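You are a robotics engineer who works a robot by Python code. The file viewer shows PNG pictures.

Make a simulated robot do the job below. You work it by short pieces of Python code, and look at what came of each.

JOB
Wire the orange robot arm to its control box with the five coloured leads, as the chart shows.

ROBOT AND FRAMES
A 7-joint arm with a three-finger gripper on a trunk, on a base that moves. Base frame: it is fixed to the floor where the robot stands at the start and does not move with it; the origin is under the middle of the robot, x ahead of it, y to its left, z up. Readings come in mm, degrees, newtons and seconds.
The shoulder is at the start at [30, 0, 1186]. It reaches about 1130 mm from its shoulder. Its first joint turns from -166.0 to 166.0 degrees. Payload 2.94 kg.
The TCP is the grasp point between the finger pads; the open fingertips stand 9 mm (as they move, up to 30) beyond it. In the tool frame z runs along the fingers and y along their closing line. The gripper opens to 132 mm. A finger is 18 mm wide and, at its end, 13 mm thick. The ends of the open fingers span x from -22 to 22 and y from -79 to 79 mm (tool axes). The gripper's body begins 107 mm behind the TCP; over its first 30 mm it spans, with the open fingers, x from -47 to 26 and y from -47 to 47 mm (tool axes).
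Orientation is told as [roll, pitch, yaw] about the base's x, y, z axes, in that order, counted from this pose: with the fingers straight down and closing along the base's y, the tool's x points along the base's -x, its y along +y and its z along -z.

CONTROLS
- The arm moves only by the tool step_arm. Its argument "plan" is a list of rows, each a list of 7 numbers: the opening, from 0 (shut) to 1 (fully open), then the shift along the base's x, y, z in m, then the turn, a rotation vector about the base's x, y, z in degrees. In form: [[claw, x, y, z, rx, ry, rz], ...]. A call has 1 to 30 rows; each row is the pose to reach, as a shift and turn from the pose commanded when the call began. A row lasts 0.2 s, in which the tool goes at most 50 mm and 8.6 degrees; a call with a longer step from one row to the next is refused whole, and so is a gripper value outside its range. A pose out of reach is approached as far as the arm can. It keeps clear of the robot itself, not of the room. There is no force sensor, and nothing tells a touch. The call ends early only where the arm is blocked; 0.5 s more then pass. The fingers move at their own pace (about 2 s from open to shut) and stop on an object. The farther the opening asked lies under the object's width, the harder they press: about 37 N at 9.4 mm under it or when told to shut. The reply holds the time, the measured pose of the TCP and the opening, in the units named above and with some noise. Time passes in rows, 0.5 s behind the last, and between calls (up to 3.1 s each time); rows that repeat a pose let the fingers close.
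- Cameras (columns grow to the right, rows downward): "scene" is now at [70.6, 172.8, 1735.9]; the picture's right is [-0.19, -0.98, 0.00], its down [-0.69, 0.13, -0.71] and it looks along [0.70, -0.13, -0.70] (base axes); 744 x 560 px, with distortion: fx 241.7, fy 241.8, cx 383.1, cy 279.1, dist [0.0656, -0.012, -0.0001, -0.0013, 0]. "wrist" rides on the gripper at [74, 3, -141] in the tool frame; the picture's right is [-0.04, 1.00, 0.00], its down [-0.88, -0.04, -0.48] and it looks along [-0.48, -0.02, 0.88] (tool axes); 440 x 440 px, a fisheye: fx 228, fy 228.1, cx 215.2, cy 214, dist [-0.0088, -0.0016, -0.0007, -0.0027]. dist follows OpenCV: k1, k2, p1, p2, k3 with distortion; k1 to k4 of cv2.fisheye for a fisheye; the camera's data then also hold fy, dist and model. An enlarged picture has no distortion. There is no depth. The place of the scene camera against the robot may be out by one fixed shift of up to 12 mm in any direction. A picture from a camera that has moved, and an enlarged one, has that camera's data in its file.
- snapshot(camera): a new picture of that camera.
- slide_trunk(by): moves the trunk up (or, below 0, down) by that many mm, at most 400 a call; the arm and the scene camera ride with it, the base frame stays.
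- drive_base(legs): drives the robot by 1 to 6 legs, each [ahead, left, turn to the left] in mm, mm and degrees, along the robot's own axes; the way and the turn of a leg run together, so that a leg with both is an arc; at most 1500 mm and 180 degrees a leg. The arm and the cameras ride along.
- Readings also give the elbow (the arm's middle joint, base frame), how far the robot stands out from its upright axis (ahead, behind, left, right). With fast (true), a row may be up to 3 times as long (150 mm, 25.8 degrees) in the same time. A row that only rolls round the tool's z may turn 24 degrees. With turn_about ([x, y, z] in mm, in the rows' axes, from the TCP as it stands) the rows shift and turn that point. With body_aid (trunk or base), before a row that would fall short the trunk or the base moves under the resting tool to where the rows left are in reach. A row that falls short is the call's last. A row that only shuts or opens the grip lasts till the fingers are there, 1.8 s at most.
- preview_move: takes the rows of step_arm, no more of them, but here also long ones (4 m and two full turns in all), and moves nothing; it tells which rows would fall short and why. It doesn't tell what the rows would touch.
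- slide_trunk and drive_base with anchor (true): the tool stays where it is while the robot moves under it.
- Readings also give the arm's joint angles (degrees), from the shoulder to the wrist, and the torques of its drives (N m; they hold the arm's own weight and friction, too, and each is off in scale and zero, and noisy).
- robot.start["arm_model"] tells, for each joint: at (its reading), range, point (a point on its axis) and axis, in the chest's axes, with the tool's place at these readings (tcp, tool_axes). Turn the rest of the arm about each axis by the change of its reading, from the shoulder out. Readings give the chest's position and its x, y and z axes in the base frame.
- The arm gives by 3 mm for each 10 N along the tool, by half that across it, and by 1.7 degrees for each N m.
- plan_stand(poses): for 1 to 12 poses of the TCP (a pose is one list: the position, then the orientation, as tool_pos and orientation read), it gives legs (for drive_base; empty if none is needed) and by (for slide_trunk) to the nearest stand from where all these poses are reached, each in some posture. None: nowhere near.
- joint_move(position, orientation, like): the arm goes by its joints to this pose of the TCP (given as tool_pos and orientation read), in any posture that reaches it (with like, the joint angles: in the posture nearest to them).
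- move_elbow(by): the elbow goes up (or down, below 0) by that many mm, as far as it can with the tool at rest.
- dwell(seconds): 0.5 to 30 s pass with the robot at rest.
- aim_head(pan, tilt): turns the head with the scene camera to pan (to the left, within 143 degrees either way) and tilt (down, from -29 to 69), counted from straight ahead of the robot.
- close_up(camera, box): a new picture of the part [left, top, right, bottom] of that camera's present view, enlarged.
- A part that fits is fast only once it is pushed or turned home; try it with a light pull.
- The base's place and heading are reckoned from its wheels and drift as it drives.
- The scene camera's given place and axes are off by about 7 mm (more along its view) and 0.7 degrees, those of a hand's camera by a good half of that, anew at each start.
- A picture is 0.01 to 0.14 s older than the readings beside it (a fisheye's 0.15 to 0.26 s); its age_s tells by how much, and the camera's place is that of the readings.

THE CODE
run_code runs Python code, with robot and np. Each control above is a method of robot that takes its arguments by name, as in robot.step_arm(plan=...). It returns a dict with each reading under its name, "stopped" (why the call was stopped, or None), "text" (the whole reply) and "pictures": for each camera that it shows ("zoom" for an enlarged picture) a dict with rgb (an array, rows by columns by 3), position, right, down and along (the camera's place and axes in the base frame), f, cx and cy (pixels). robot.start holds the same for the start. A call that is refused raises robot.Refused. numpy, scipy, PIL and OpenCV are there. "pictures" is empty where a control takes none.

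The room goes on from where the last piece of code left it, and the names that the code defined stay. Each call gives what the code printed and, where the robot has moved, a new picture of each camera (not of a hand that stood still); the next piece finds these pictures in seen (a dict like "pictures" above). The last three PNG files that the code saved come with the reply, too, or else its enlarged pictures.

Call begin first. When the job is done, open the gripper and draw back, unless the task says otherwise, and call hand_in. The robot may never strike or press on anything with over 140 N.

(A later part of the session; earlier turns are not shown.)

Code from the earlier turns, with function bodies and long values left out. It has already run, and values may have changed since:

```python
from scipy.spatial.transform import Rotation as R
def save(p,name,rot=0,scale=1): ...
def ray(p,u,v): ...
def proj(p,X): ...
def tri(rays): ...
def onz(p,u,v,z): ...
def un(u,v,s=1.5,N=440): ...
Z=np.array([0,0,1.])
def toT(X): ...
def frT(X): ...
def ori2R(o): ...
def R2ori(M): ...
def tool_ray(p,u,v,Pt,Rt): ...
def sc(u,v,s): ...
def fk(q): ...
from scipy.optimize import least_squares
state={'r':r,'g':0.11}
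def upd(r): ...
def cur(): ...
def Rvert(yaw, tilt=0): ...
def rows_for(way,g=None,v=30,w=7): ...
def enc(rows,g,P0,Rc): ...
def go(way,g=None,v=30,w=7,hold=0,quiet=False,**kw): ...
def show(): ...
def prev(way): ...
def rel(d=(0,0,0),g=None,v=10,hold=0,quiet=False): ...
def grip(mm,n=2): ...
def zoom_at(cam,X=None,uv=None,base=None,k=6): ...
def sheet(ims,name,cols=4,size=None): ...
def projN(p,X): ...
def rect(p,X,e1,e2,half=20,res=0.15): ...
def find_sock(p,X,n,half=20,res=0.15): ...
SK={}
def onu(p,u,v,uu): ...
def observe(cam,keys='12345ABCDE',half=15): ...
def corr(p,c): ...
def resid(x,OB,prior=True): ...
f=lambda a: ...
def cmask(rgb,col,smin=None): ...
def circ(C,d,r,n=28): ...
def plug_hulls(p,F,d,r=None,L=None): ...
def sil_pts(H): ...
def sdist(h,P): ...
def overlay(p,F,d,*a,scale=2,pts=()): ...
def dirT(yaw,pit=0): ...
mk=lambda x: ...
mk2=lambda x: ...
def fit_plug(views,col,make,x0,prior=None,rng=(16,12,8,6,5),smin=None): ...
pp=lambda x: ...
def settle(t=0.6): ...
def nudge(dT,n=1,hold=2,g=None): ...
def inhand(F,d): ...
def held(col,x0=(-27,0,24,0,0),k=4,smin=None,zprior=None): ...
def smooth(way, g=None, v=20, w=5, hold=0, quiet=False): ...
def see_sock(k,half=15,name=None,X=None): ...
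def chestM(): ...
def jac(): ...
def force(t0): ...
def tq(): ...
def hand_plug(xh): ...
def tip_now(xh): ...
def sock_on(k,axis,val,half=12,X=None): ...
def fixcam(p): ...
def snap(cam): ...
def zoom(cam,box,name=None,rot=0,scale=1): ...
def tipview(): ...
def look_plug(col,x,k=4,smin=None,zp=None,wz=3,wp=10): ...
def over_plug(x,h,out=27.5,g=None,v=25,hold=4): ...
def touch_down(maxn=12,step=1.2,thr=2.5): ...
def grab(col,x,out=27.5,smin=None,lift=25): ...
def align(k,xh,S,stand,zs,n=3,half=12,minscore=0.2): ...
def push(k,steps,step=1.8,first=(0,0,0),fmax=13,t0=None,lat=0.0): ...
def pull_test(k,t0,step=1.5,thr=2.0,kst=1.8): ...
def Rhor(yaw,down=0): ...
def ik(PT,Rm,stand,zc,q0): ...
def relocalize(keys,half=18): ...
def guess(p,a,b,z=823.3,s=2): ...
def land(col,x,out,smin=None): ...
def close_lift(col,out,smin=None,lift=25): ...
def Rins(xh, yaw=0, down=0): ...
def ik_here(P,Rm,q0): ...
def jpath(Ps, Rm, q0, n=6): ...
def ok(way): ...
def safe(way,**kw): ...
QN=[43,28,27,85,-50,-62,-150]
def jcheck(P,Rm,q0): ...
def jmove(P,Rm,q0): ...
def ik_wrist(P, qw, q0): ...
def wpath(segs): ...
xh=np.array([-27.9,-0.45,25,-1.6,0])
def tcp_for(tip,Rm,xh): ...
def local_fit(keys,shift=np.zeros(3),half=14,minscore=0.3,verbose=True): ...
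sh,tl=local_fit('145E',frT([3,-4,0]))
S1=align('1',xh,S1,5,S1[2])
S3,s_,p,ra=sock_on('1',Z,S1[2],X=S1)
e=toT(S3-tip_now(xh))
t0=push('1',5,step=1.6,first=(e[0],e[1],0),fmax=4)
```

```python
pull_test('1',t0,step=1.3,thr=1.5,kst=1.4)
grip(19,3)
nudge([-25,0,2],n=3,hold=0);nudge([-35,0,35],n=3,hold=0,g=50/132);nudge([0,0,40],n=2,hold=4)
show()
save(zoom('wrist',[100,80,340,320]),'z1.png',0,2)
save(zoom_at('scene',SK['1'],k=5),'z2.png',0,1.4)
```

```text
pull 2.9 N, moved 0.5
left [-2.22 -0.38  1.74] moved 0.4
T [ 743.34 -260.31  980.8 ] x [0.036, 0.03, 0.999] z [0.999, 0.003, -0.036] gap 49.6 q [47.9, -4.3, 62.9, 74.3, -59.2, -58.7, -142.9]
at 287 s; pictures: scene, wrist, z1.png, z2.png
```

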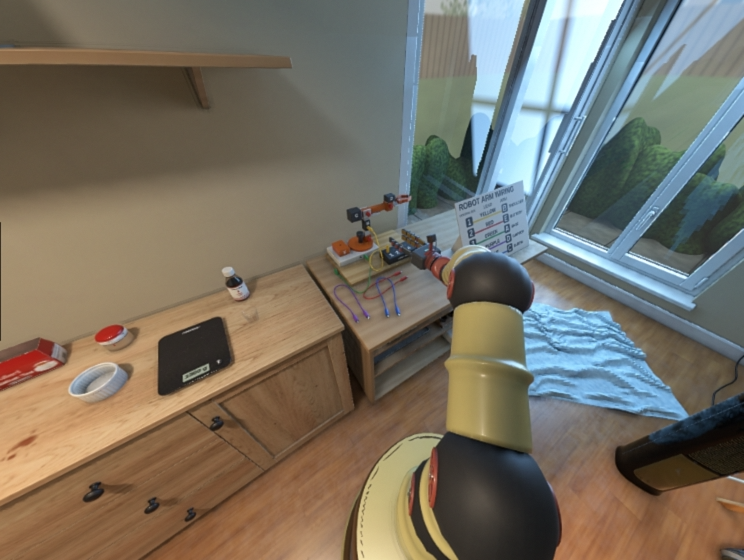

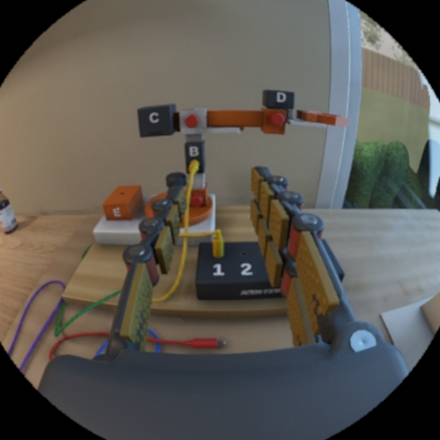

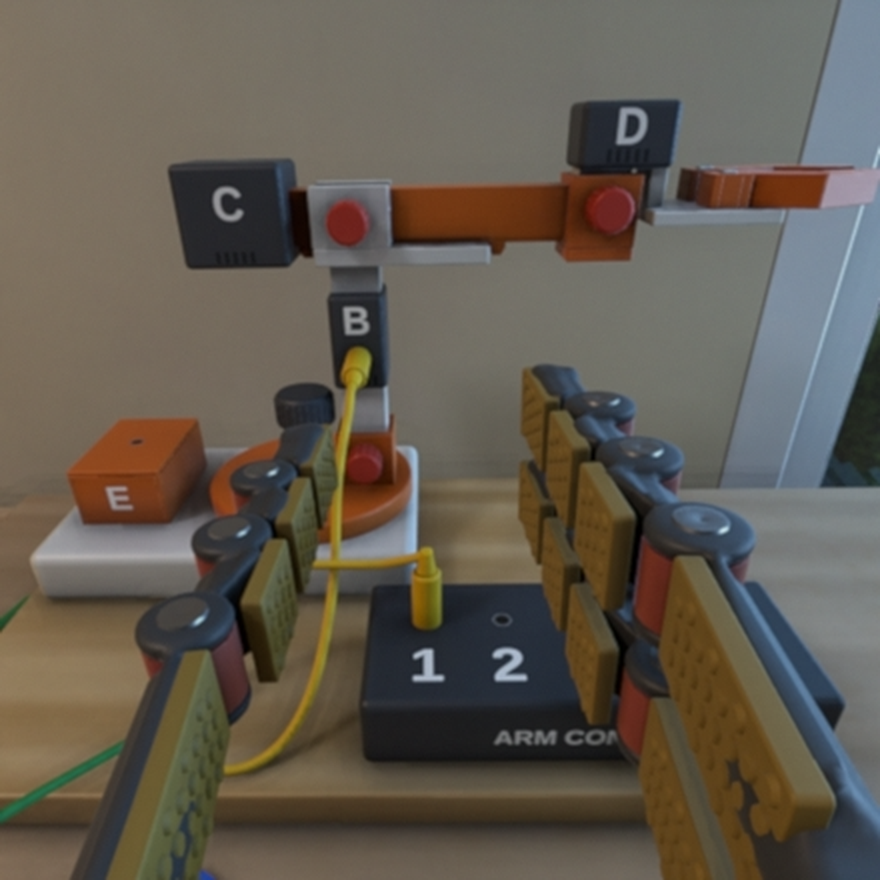

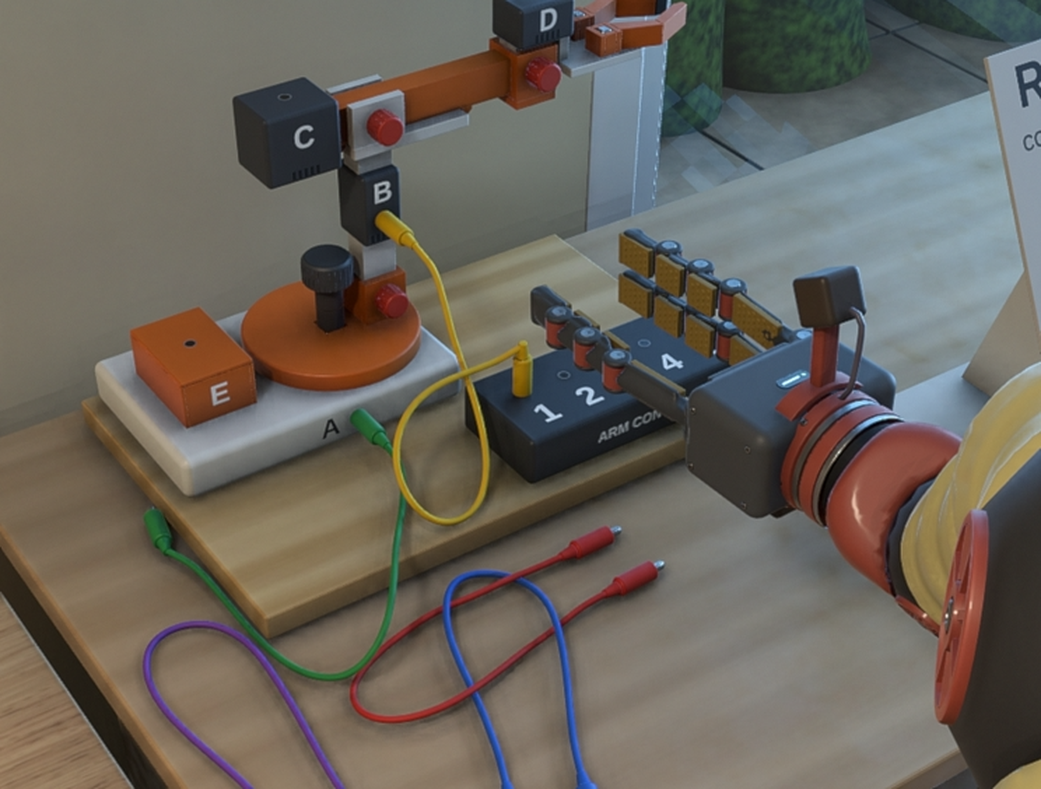

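```python
def to_vert(P,yaw):
    # from the level posture back through the arm's plane to fingers down
    Pc=toT(cur()[0]);q,e=ik_here(P,Rvert(yaw),[30,15,25,70,0,70,-yaw-30]);print('goal q',q.round(0))
    mid=frT([min(Pc[0],730),Pc[1],max(Pc[2],1030)])
    w1=wpath([(mid,[0,-35,-150],3),(P,[0,q[5],-150],5)])
    safe(w1,v=25,w=7,quiet=True)
    q7=state['r']['joint angles'][6];n=int(abs(q[6]-q7)/60)+1
    for i in range(1,n+1):
        go([(P,Rvert(yaw+(q[6]-q7)*(1-i/n)))],w=8.5,quiet=i<n,hold=4 if i==n else 0)
nudge([-10,0,50],n=2,hold=0)
to_vert(frT([700,-170,990]),0)
go([(frT([745,-150,950]),Rvert(0))],g=1,hold=5)
pt=zoom('wrist',[110,40,330,260],'z1.png',0,2.5)
```

```text
goal q [ 27.  18.  21.  62.  -0.  79. -26.]
T [ 698.73 -171.87  989.4 ] x [-1.0, 0.005, -0.003] z [0.003, -0.0, -1.0] gap 49.6 q [27.9, 17.4, 21.7, 65.5, 0.1, 74.9, -26.9]
T [ 746.91 -150.66  950.  ] x [-1.0, -0.003, 0.009] z [-0.009, -0.004, -1.0] gap 131.2 q [24.4, 23.9, 21.2, 61.0, -0.3, 73.9, -23.7]
at 300 s; pictures: scene, wrist, z1.png
```

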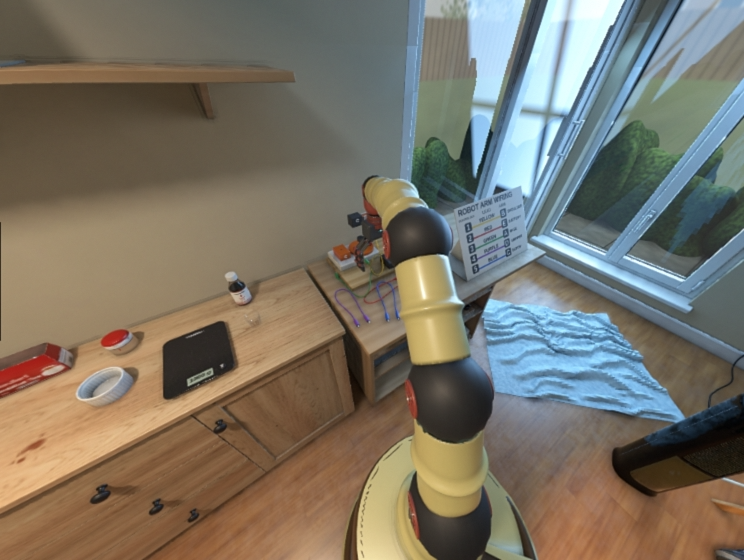

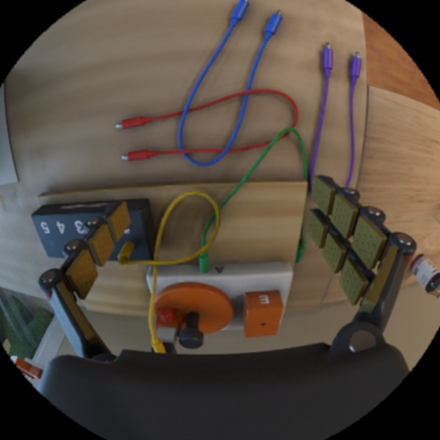

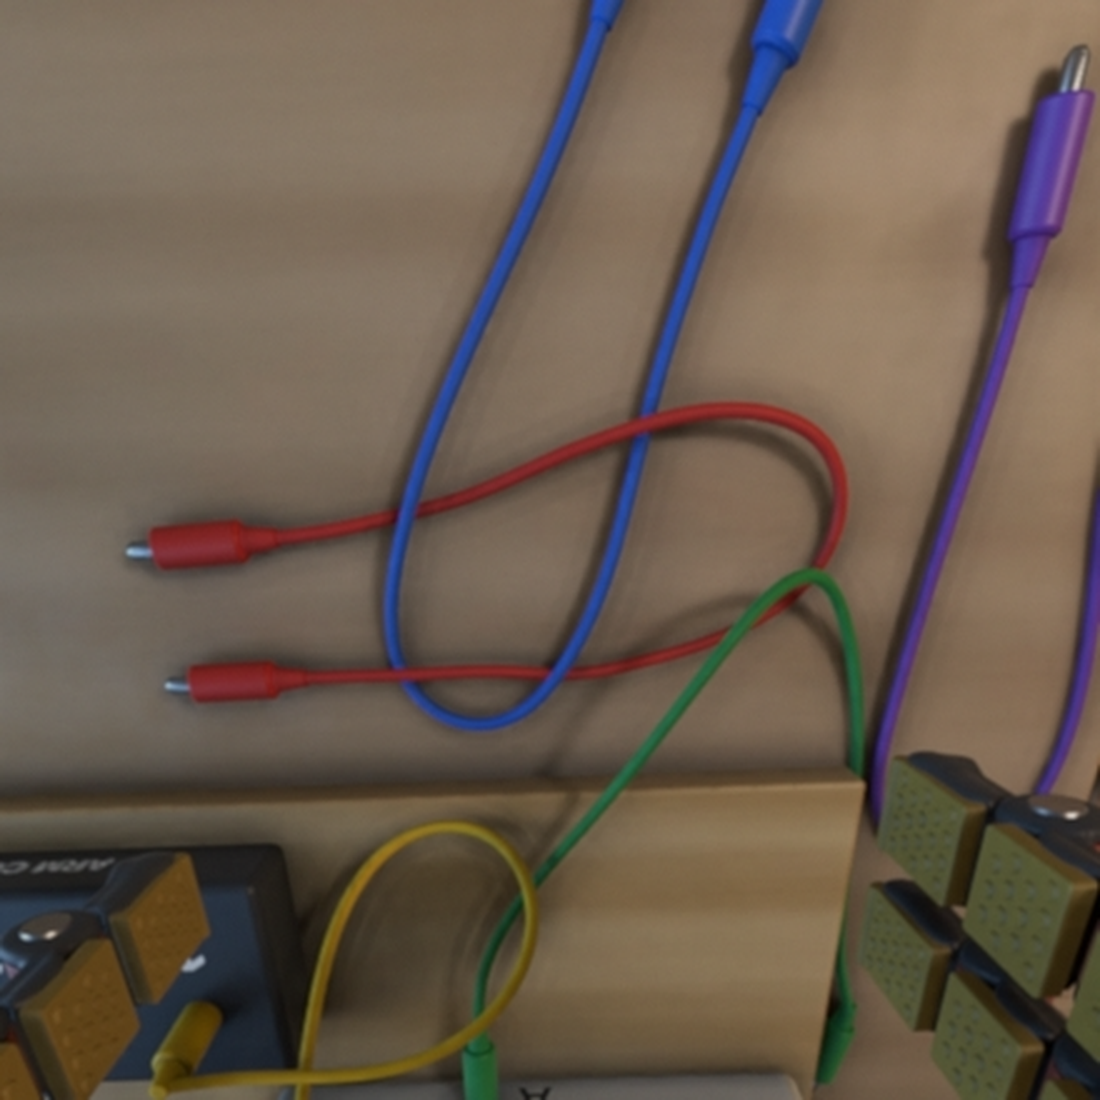

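```python
for a in [(740,410),(800,423),(832,455),(840,500),(815,575)]:
    print([toT(onz(pt,*sc(*a,2.5),z))[:2] for z in (820,835)])
Pb=toT(onz(pt,*sc(805,427,2.5),828))
go([(frT([Pb[0],Pb[1],900]),Rvert(55))],g=24/132,hold=5)
pt2=zoom('wrist',[140,110,300,270],'z1.png',0,2)
```

```text
[array([662.65, -87.54]), array([663.45, -91.18])]
[array([666.52, -70.35]), array([667.1 , -74.97])]
[array([674.85, -60.21]), array([674.94, -65.41])]
[array([686.56, -56.23]), array([685.99, -61.66])]
[array([706.86, -60.89]), array([705.12, -66.06])]
T [667.61 -71.35 901.2 ] x [-0.575, -0.818, -0.003] z [0.002, 0.003, -1.0] gap 23.6 q [20.5, 7.9, 30.3, 80.8, 0.2, 60.6, -74.8]
at 303 s; pictures: scene, wrist, z1.png
```

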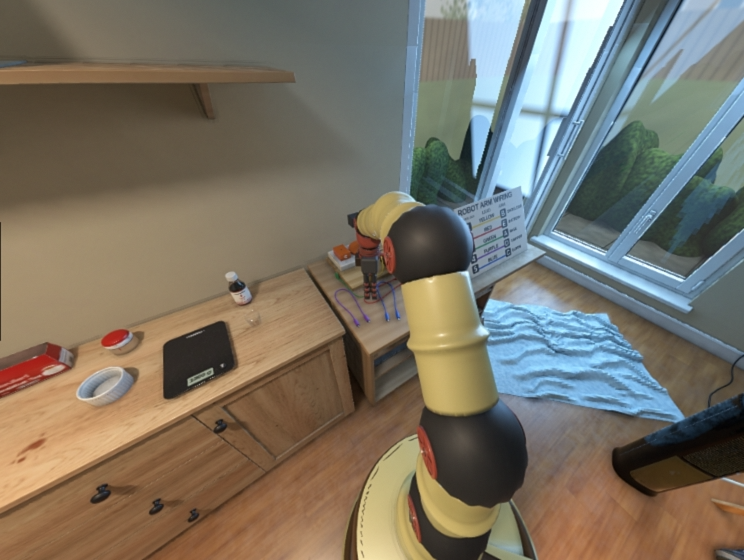

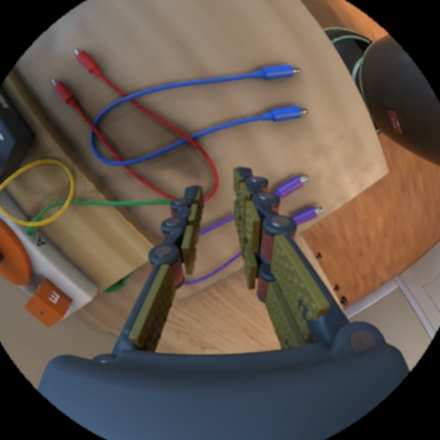

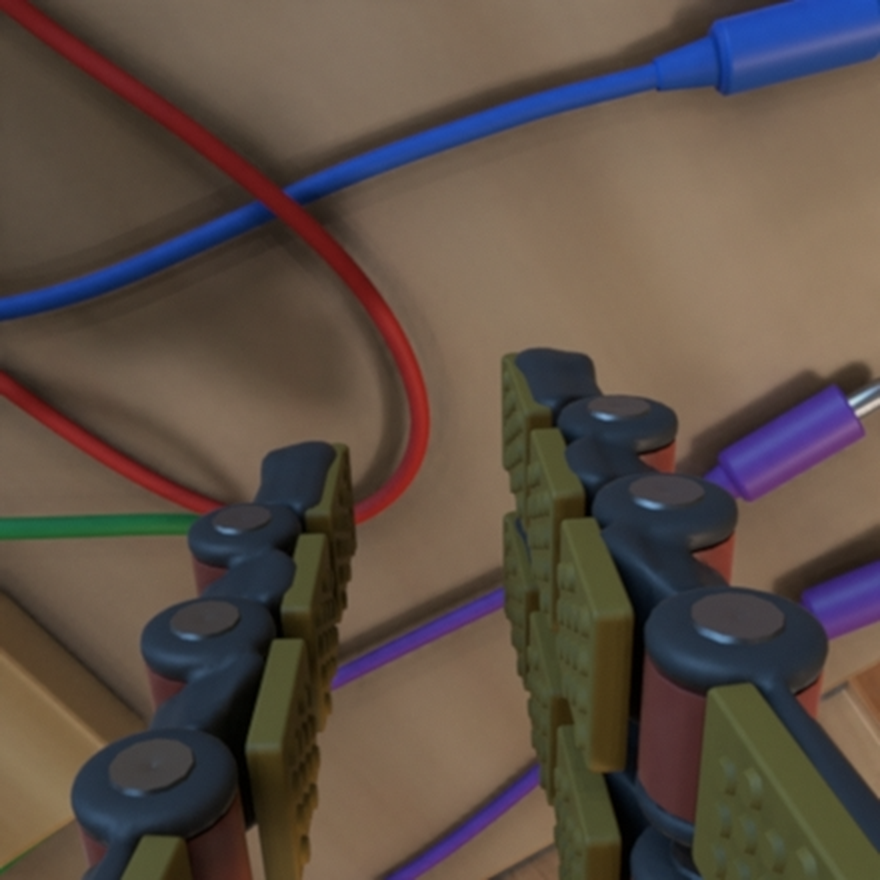

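```python
for z in (820,826,832): print(toT(onz(pt2,*sc(420,400,2),z)))
Pb=onz(pt2,*sc(420,400,2),825)
go([(np.r_[Pb[:2],856],Rvert(55))],v=12,hold=3)
Fz=touch_down();nudge([0,0,Fz*0.3+0.3],hold=1)
p1=zoom('wrist',[140,110,300,270])
r=grip(0,4);print(r['finger_gap'])
nudge([-15,0,15],n=4,hold=3)
p2=zoom('wrist',[110,60,330,280])
sheet([overlay(p1,None,None),overlay(p2,None,None)],'z1.png',2);show()
```

```text
[669.42 -69.58 820.  ]
[668.21 -71.3  826.  ]
[666.99 -73.03 832.  ]
T [667.75 -70.05 853.1 ] x [-0.575, -0.818, -0.002] z [-0.0, 0.002, -1.0] gap 23.6 q [20.4, 9.4, 32.8, 82.0, 0.2, 55.6, -74.6]
touch 6 [668.25 -68.51 849.  ] 4.8
1.6
T [654.18 -68.99 864.8 ] x [-0.575, -0.818, -0.002] z [-0.003, 0.004, -1.0] gap 1.6 q [20.8, 7.3, 32.8, 83.8, 0.2, 56.0, -75.1]
at 312 s; pictures: scene, wrist, z1.png
```

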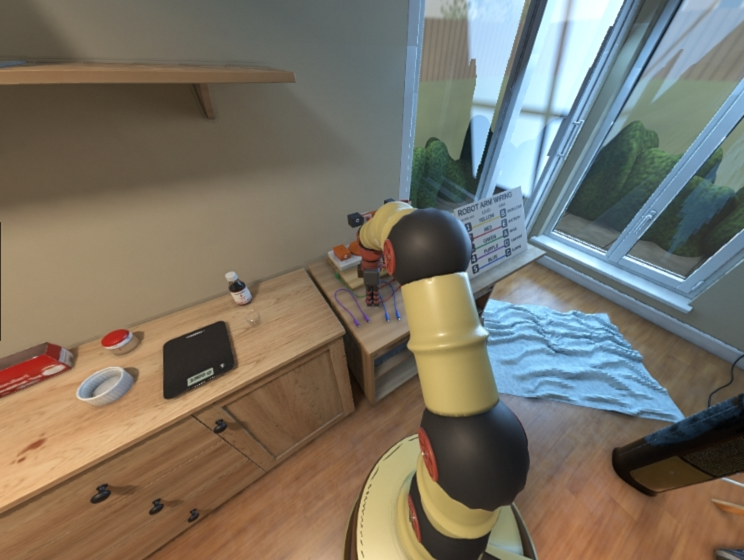

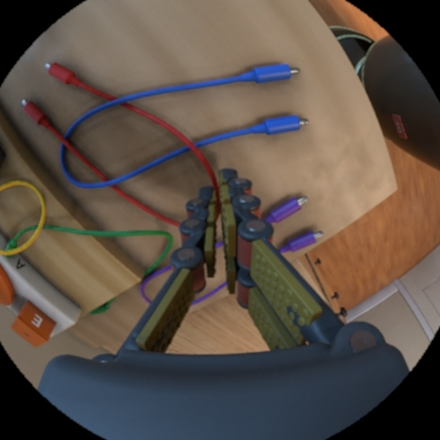

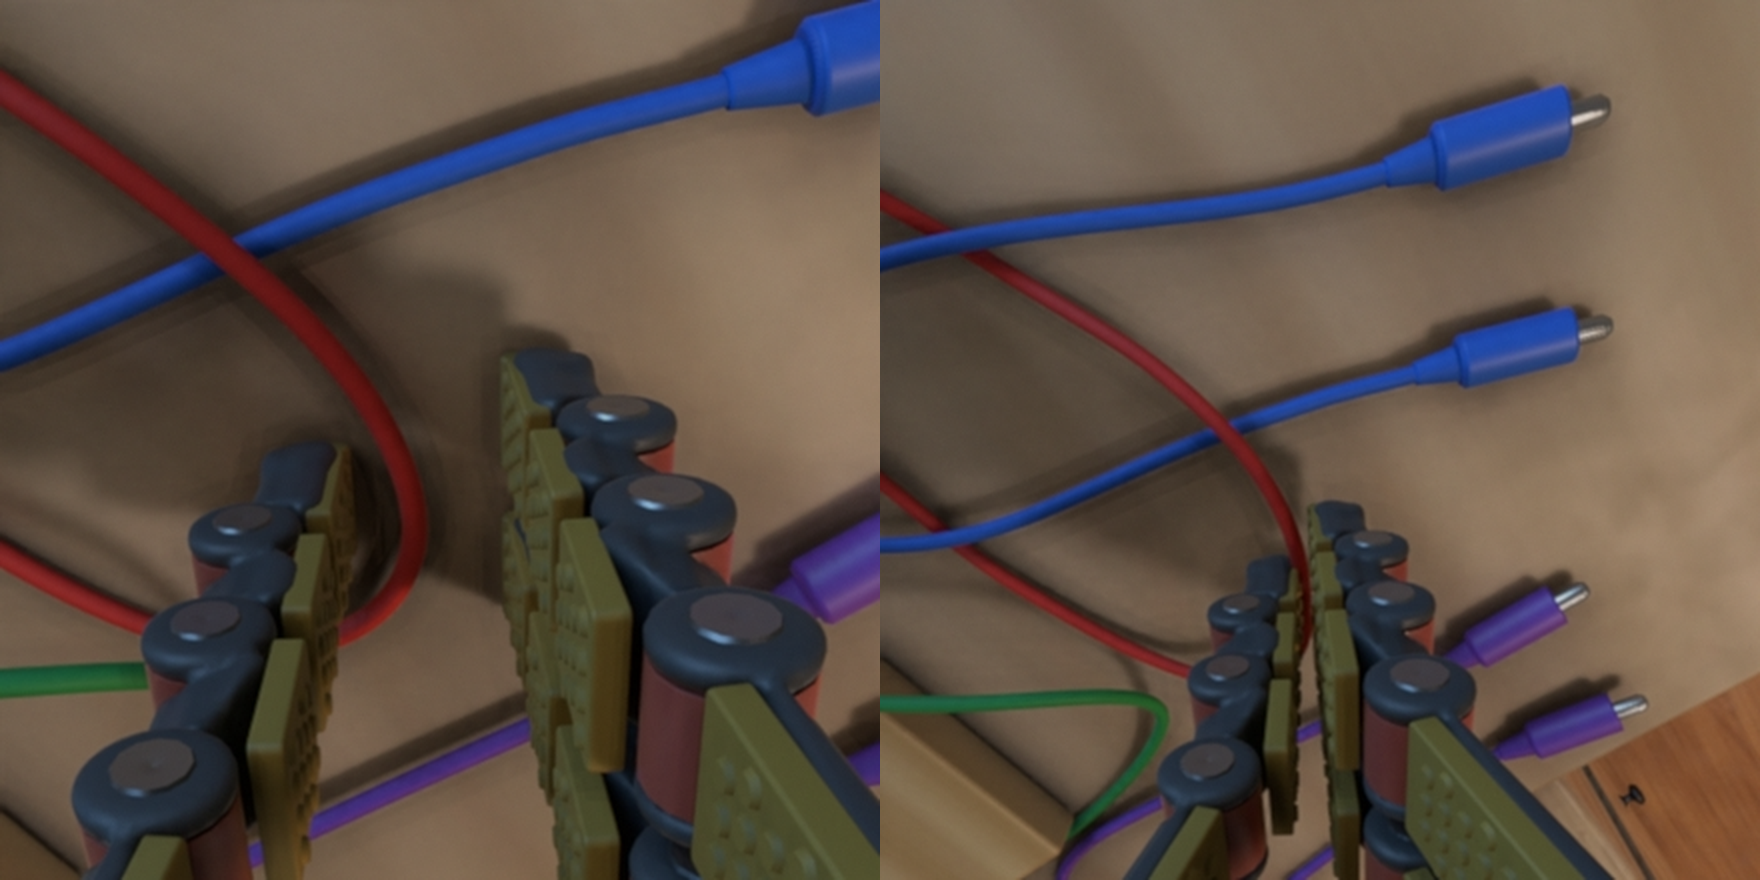

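```python
smooth([(frT([655,-30,930]),Rvert(70)),(frT([665,-25,1000]),Rvert(80))],v=12,hold=3)
save(zoom_at('scene',frT([680,-120,860]),k=5),'z1.png',0,1.2)
smooth([(frT([675,-60,1100]),Rvert(80))],v=12,hold=3)
save(zoom_at('scene',frT([680,-120,900]),k=5),'z2.png',0,1.2)
```

```text
T [663.1  -25.16 998.1 ] x [-0.175, -0.985, 0.0] z [0.003, -0.001, -1.0] gap 2.0 q [16.2, 3.9, 25.2, 79.7, 0.1, 70.8, -95.4]
T [ 676.54  -62.57 1101.3 ] x [-0.175, -0.985, 0.0] z [0.003, -0.001, -1.0] gap 2.0 q [19.4, 8.9, 17.5, 68.7, 0.1, 84.4, -98.5]
at 321 s; pictures: scene, wrist, z1.png, z2.png
```

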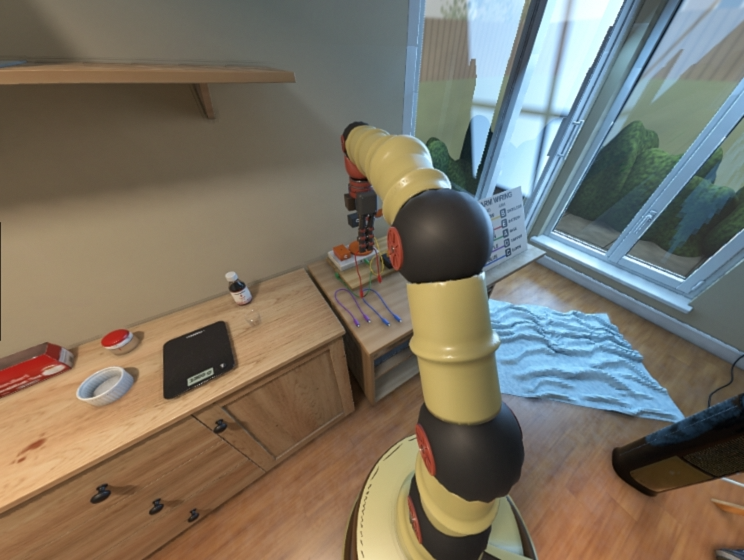

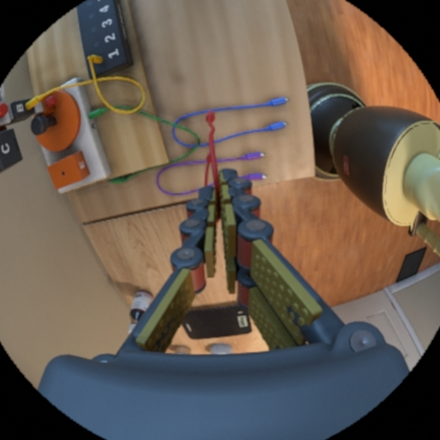

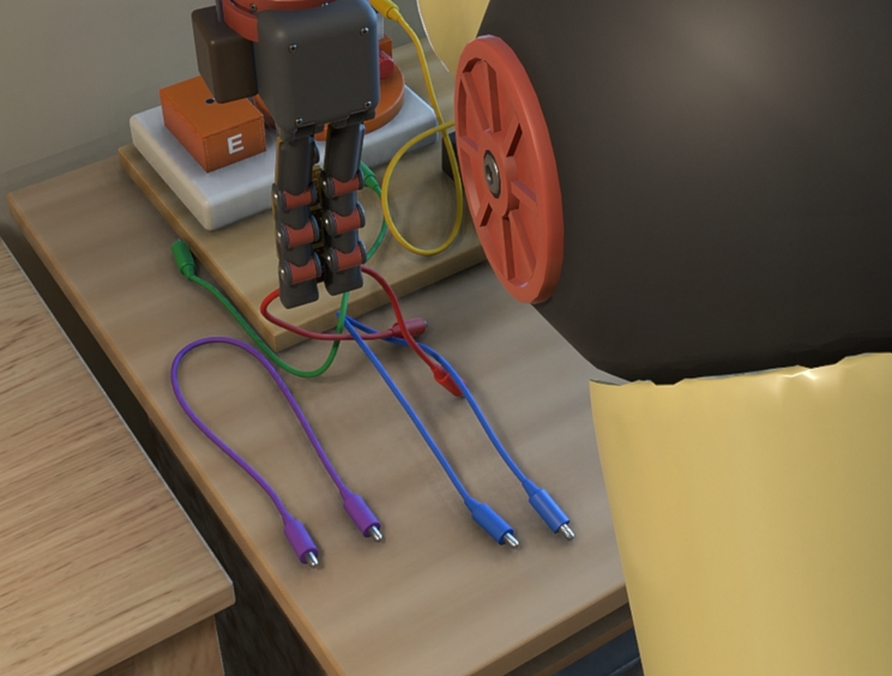

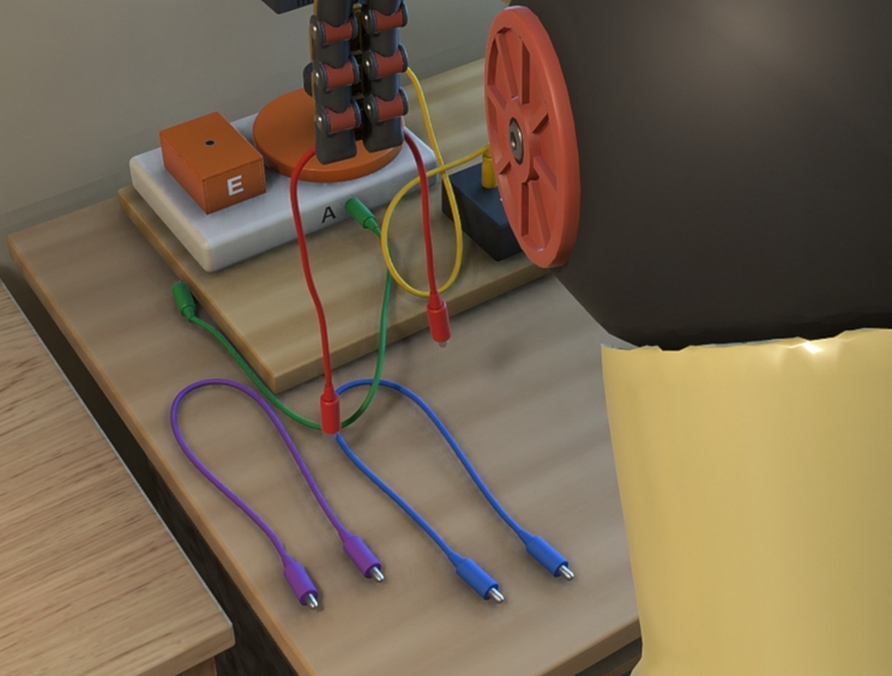

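```python
smooth([(frT([675,-90,1130]),Rvert(85)),(frT([700,-290,1120]),Rvert(90))],v=15,hold=6)
settle(1.5)
smooth([(frT([700,-290,1068]),Rvert(90)),(frT([660,-290,1040]),Rvert(90)),(frT([590,-290,960]),Rvert(90)),(frT([545,-290,865]),Rvert(90))],v=12,hold=2)
grip(24,3)
go([(frT([560,-290,960]),Rvert(90)),(frT([700,-290,990]),Rvert(0))],g=1,hold=4)
pt=zoom('wrist',[90,20,330,260],'z1.png',0,2.5)
```

```text
T [ 698.63 -286.85 1118.5 ] x [0.01, -1.0, 0.002] z [0.0, -0.002, -1.0] gap 2.0 q [36.1, 35.4, 5.7, 40.2, 0.1, 98.4, -125.8]
T [ 546.2  -291.15  868.1 ] x [-0.0, -1.0, -0.002] z [-0.002, 0.002, -1.0] gap 2.0 q [44.8, 11.5, 30.6, 79.9, 0.1, 57.9, -134.1]
T [ 700.7  -290.96  989.5 ] x [-1.0, -0.003, 0.002] z [-0.002, -0.002, -1.0] gap 131.8 q [36.2, 29.9, 15.3, 53.9, -0.1, 80.7, -35.6]
at 346 s; pictures: scene, wrist, z1.png
```

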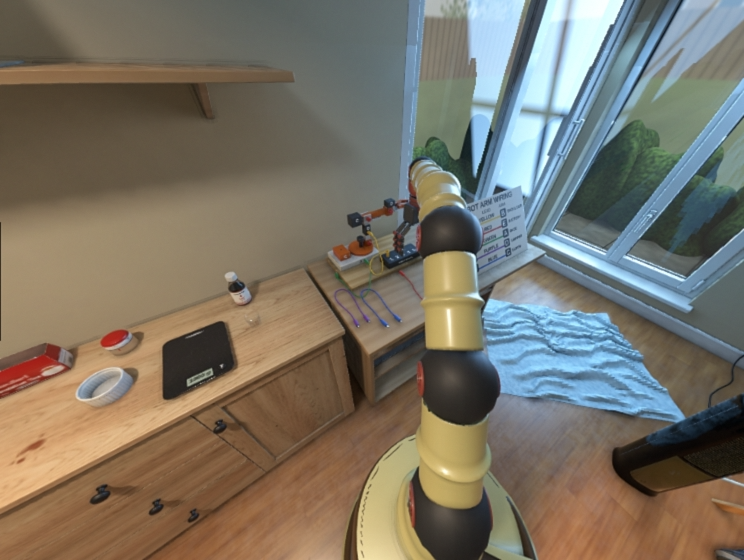

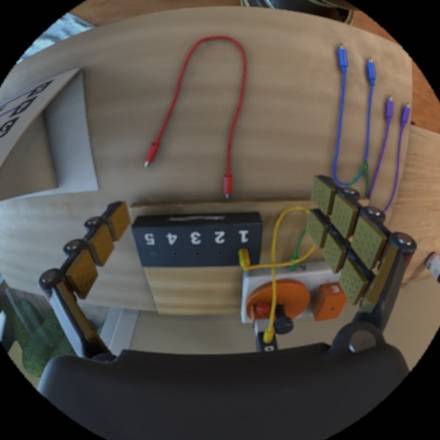

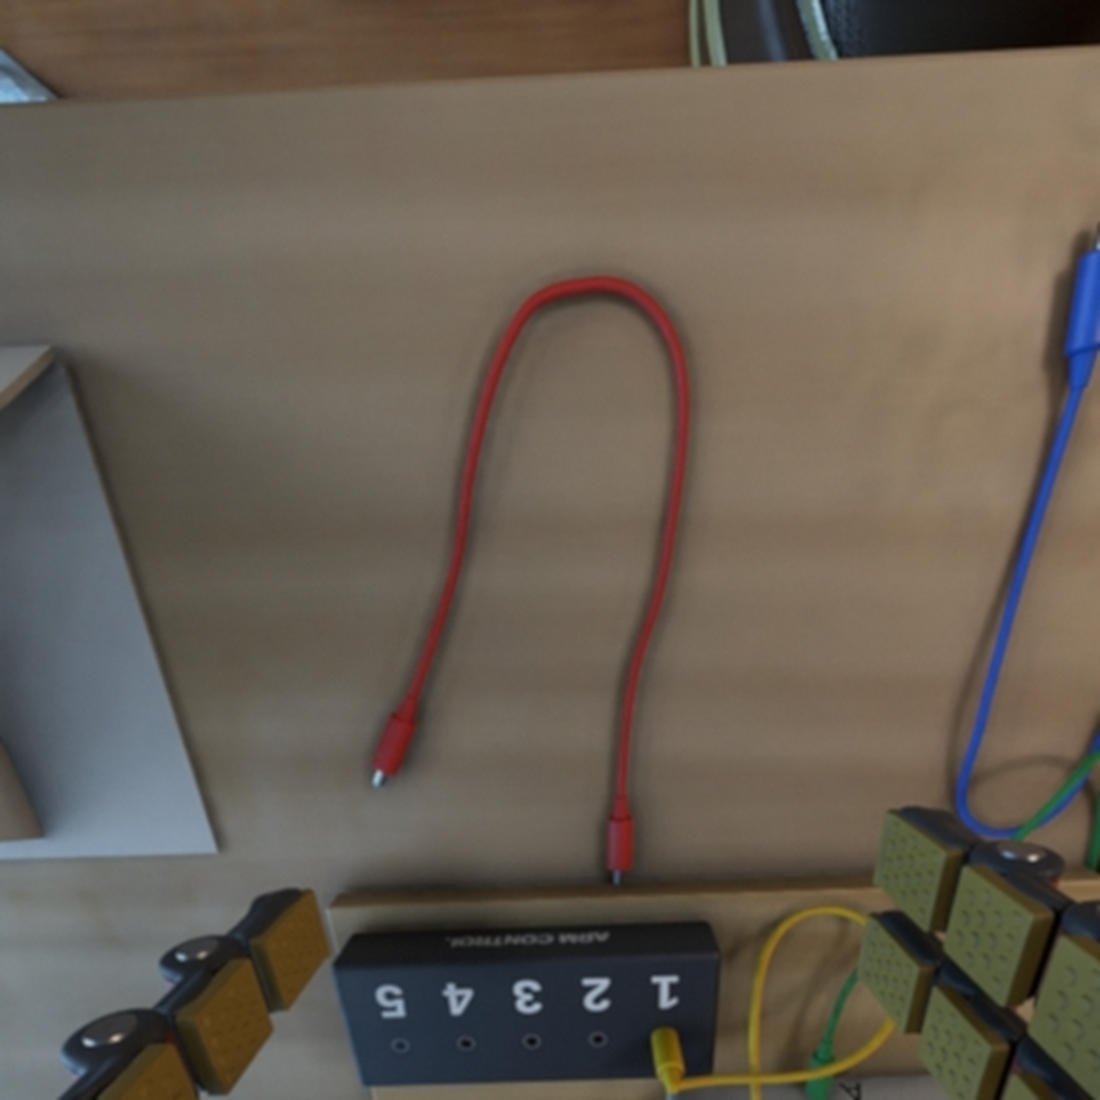

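```python
x=guess(pt,(385,768),(404,714),s=2.5);print(x)
xr2=guess(pt,(619,868),(621,818),s=2.5);print(xr2)
grip(26,1)
over_plug(x,65)
x,p=look_plug('red',x,zp=823.5,wz=20);overlay(p,*mk(x)).save('z2.png');show()
xh=grab('red',x,out=27)
```

```text
[ 702.52 -383.77  823.3   -28.83    0.  ]
[ 757.1  -277.33  823.3    -3.07    0.  ]
plug [ 702.29 -384.6   823.47  -30.86    0.01] 0.8 [159]
T [ 679.29 -368.31  888.4 ] x [-0.875, 0.485, 0.0] z [0.0, 0.0, -1.0] gap 25.9 q [42.0, 36.2, 18.0, 52.7, 0.1, 72.8, -12.3]
plug [ 703.38 -385.82  822.4   -30.82    0.03] 0.61 [173]
corr [1.4  0.92 0.01]
touch 6 [ 680.25 -370.09  848.9 ] 3.6
plug [ 704.81 -385.78  821.55  -31.03    0.02] 0.53 [190]
in hand before closing [-28.93  -0.9   27.45]
gap 11.0
gap 11.0
held [-29.39  -0.74  25.08  -1.75  -1.06] 1.62 [161]
at 360 s; pictures: scene, wrist, z2.png, z1.png
```

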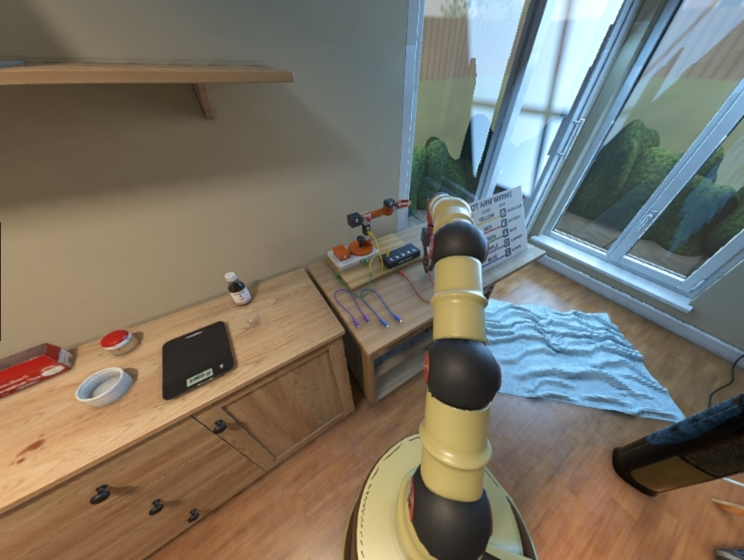

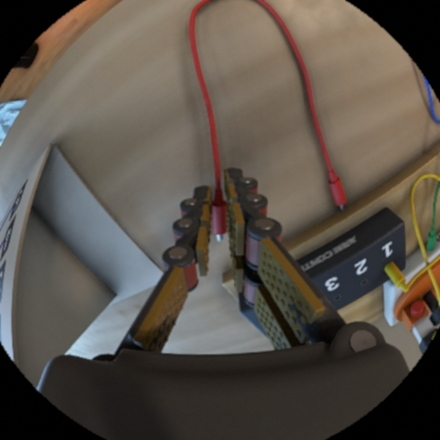

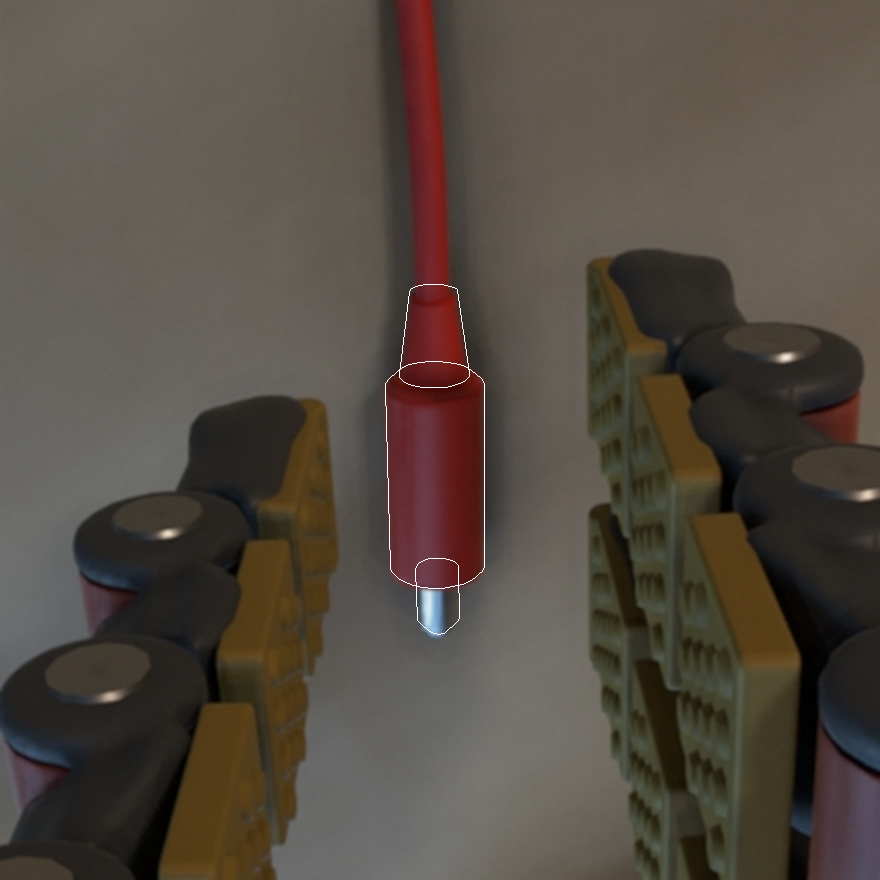

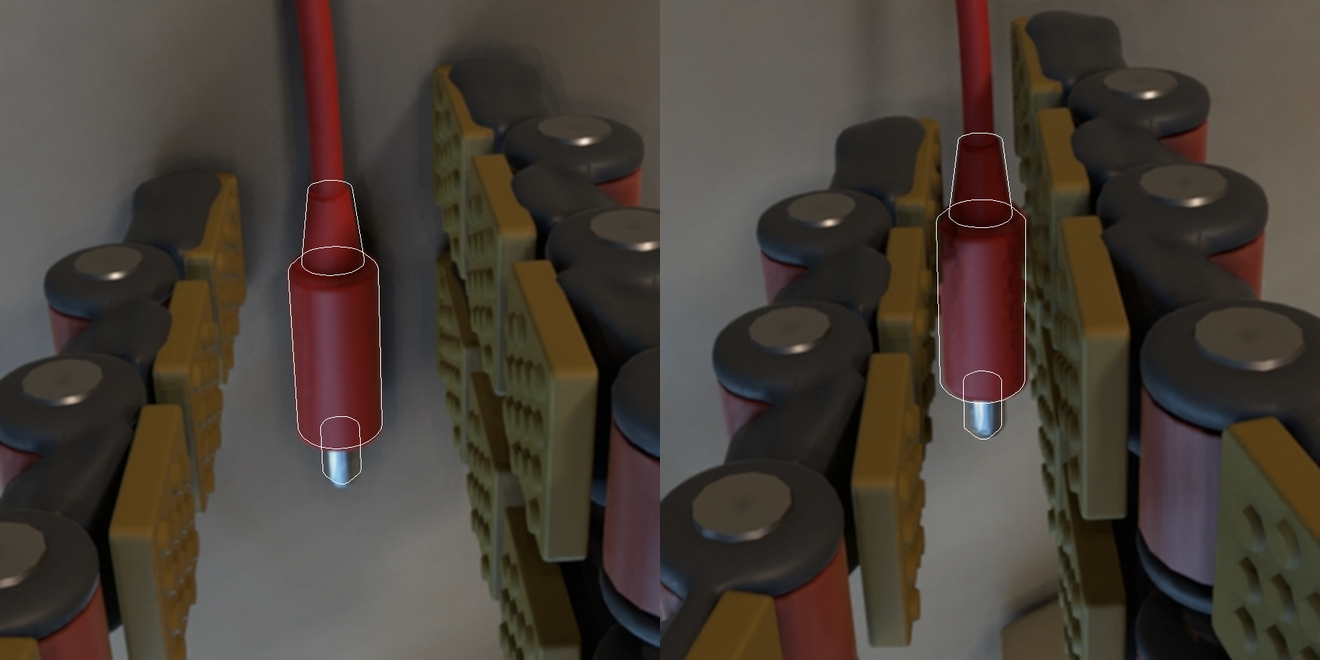

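```python
def roll_to(P,q7,v=25):
    # fingers down at P, rolled until joint 7 reads q7
    q=state['r']['joint angles'];P0,Rm=cur();yaw0=np.degrees(np.arctan2(*toT(-Rm[:,0])[[1,0]]))
    qn,e=ik_here(P,Rvert(yaw0),q);dq=q7-qn[6];n=int(abs(dq)/80)+1
    for i in range(1,n+1):
        smooth([(P0+(P-P0)*i/n,Rvert(yaw0-dq*i/n))],v=v,w=8,quiet=i<n)
def to_level(P1,P2,RI):
    q,e=ik_here(P2,RI,QN);print('goal q',q.round(0),e)
    way=wpath([(P1,[0,-35,-150],5),(P2,q[4:],3)]);way[-1]=(way[-1][0],RI)
    safe(way,v=20,w=6,hold=3)
xh[4]=0;xh[3]=-1.4;RI=Rins(xh,0,2)
smooth([(frT([670,-330,960]),Rvert(-10))],v=20,w=6,quiet=True)
roll_to(frT([680,-290,1020]),-150)
to_level(frT([720,-310,1020]),frT([745,-320,1000]),RI)
save(zoom_at('scene',frT([760,-290,920]),k=5),'z2.png',0,1.3)
```

```text
T [ 679.41 -289.63 1021.3 ] x [0.405, -0.914, -0.003] z [-0.001, 0.003, -1.0] gap 10.8 q [37.3, 27.1, 14.2, 55.8, 0.2, 82.7, -150.3]
goal q [  52.   19.   30.   90.  -60.  -64. -147.] 1.1466241153578977e-13
T [ 743.83 -320.03 1000.1 ] x [0.028, 0.023, 0.999] z [1.0, 0.007, -0.029] gap 10.8 q [51.9, 7.2, 47.8, 76.5, -63.4, -61.1, -139.4]
at 374 s; pictures: scene, wrist, z2.png
```

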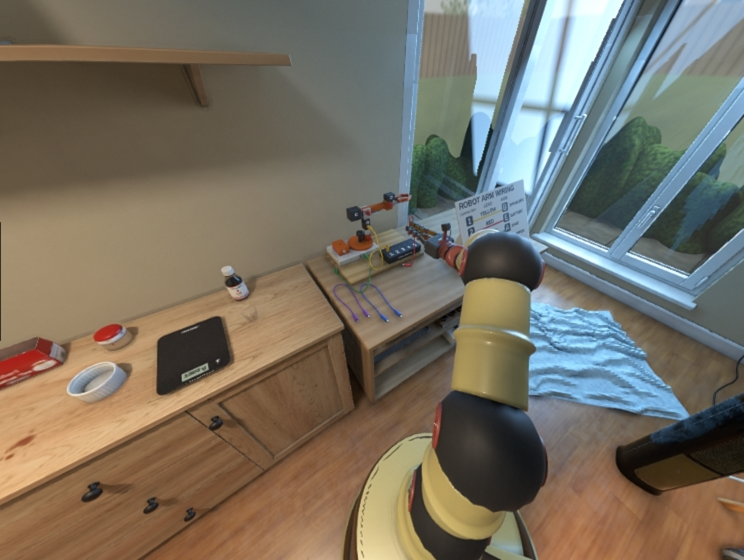

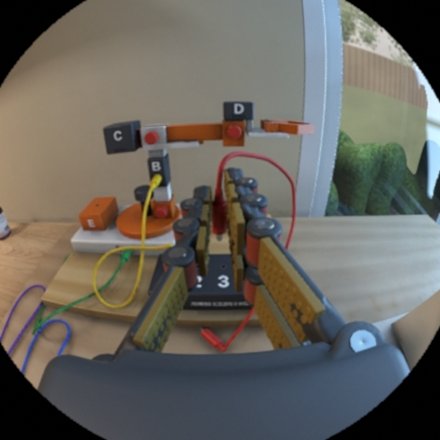

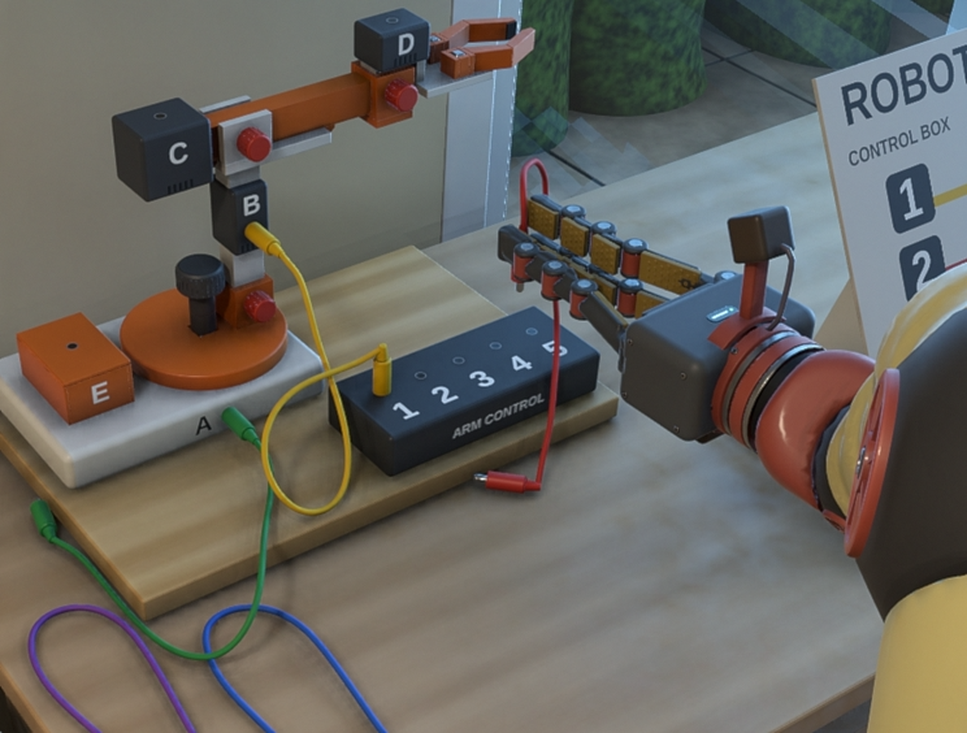

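```python
sh=frT([2.4,-4.5,1.0])
safe([(tcp_for(SK['2']+sh+Z*50,RI,xh),RI),(tcp_for(SK['2']+sh+Z*25,RI,xh),RI)],v=15,hold=5)
sh,tl=local_fit('245E',sh)
xh2,ph,mkh=held('red',x0=xh,zprior=25,smin=100)
p=zoom_at('wrist',SK['2']+sh+Z*15,k=4)
P,Rm=cur();F,d=hand_plug(xh);overlay(p,P+Rm@F,Rm@d,pts=[SK['2']+sh]).save('z1.png')
```

```text
T [ 802.96 -292.4   936.7 ] x [0.036, 0.03, 0.999] z [0.999, 0.003, -0.036] gap 10.8 q [45.6, 13.4, 50.4, 71.8, -55.5, -58.7, -146.6]
2 0.96; 4 0.08; 5 0.52; E 0.29; shift [ 2.22 -4.59  1.91] rot [-0.08 -0.04  0.06] sd [0.73 0.34 0.72] res 0.0
held [-29.02  -0.51  25.09  -1.51  -0.73] 1.38 [179]
at 378 s; pictures: scene, wrist, z1.png
```

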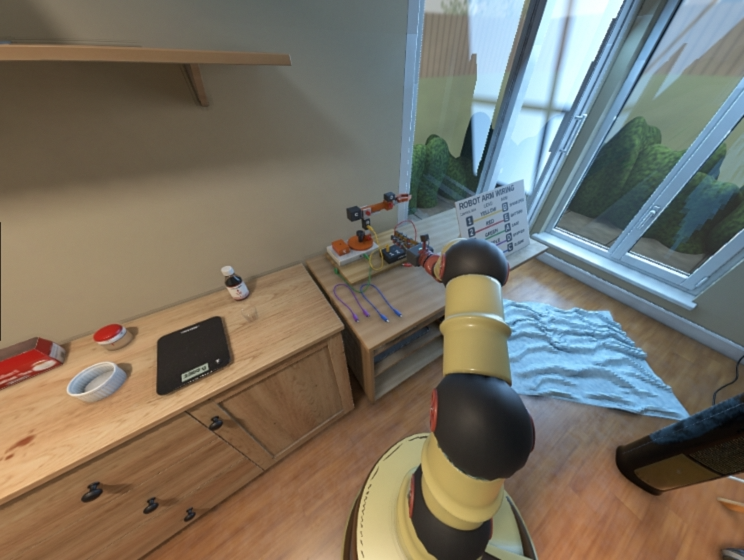

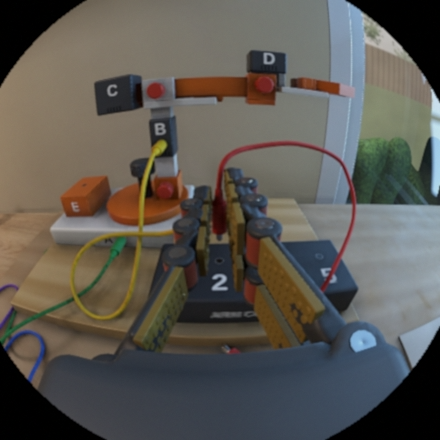

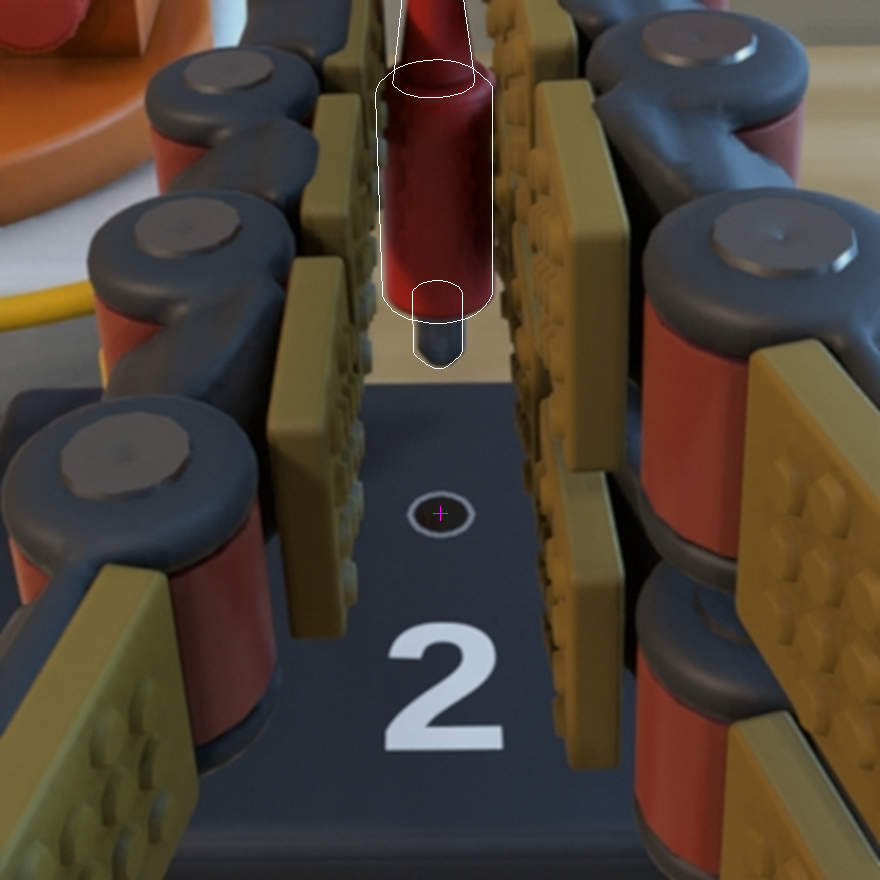

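```python
xh=np.array([-29.1,-0.5,25,-1.5,0])
def enter(k,xh,S,n=5):
    S=align(k,xh,S,5,S[2])
    S3,s_,p,ra=sock_on(k,Z,S[2],X=S);e=toT(S3-tip_now(xh));print(toT(S3),round(s_,2),e)
    if s_<0.15 or np.abs(e[:2]).max()>3.5: raise Exception('check')
    return push(k,n,step=1.6,first=(e[0],e[1],0),fmax=4)
S2=SK['2']+frT([2.4,-4.6,1.4])
t0=enter('2',xh,S2)
```

```text
sock [ 827.43 -292.57  874.12] 0.94 tip [ 826.56 -292.74  897.72] move [  0.87   0.17 -18.6 ]
[ 829.23 -293.32  874.12] 0.86 [ 2.03  1.12 -6.57]
0 [ 805.27 -290.47  916.  ] F [ 1.45 -0.18 -0.49]
1 [ 804.97 -290.19  913.1 ] F [ 1.37 -0.13 -0.16]
2 [ 806.99 -288.79  912.9 ] F [-0.61 -2.03 -0.02]
3 [ 807.01 -289.38  912.7 ] F [-4.26 -1.87  1.62]
4 [ 805.35 -290.74  911.4 ] F [-2.78 -1.64  1.76]
at 383 s; pictures: scene, wrist, z1.png
```

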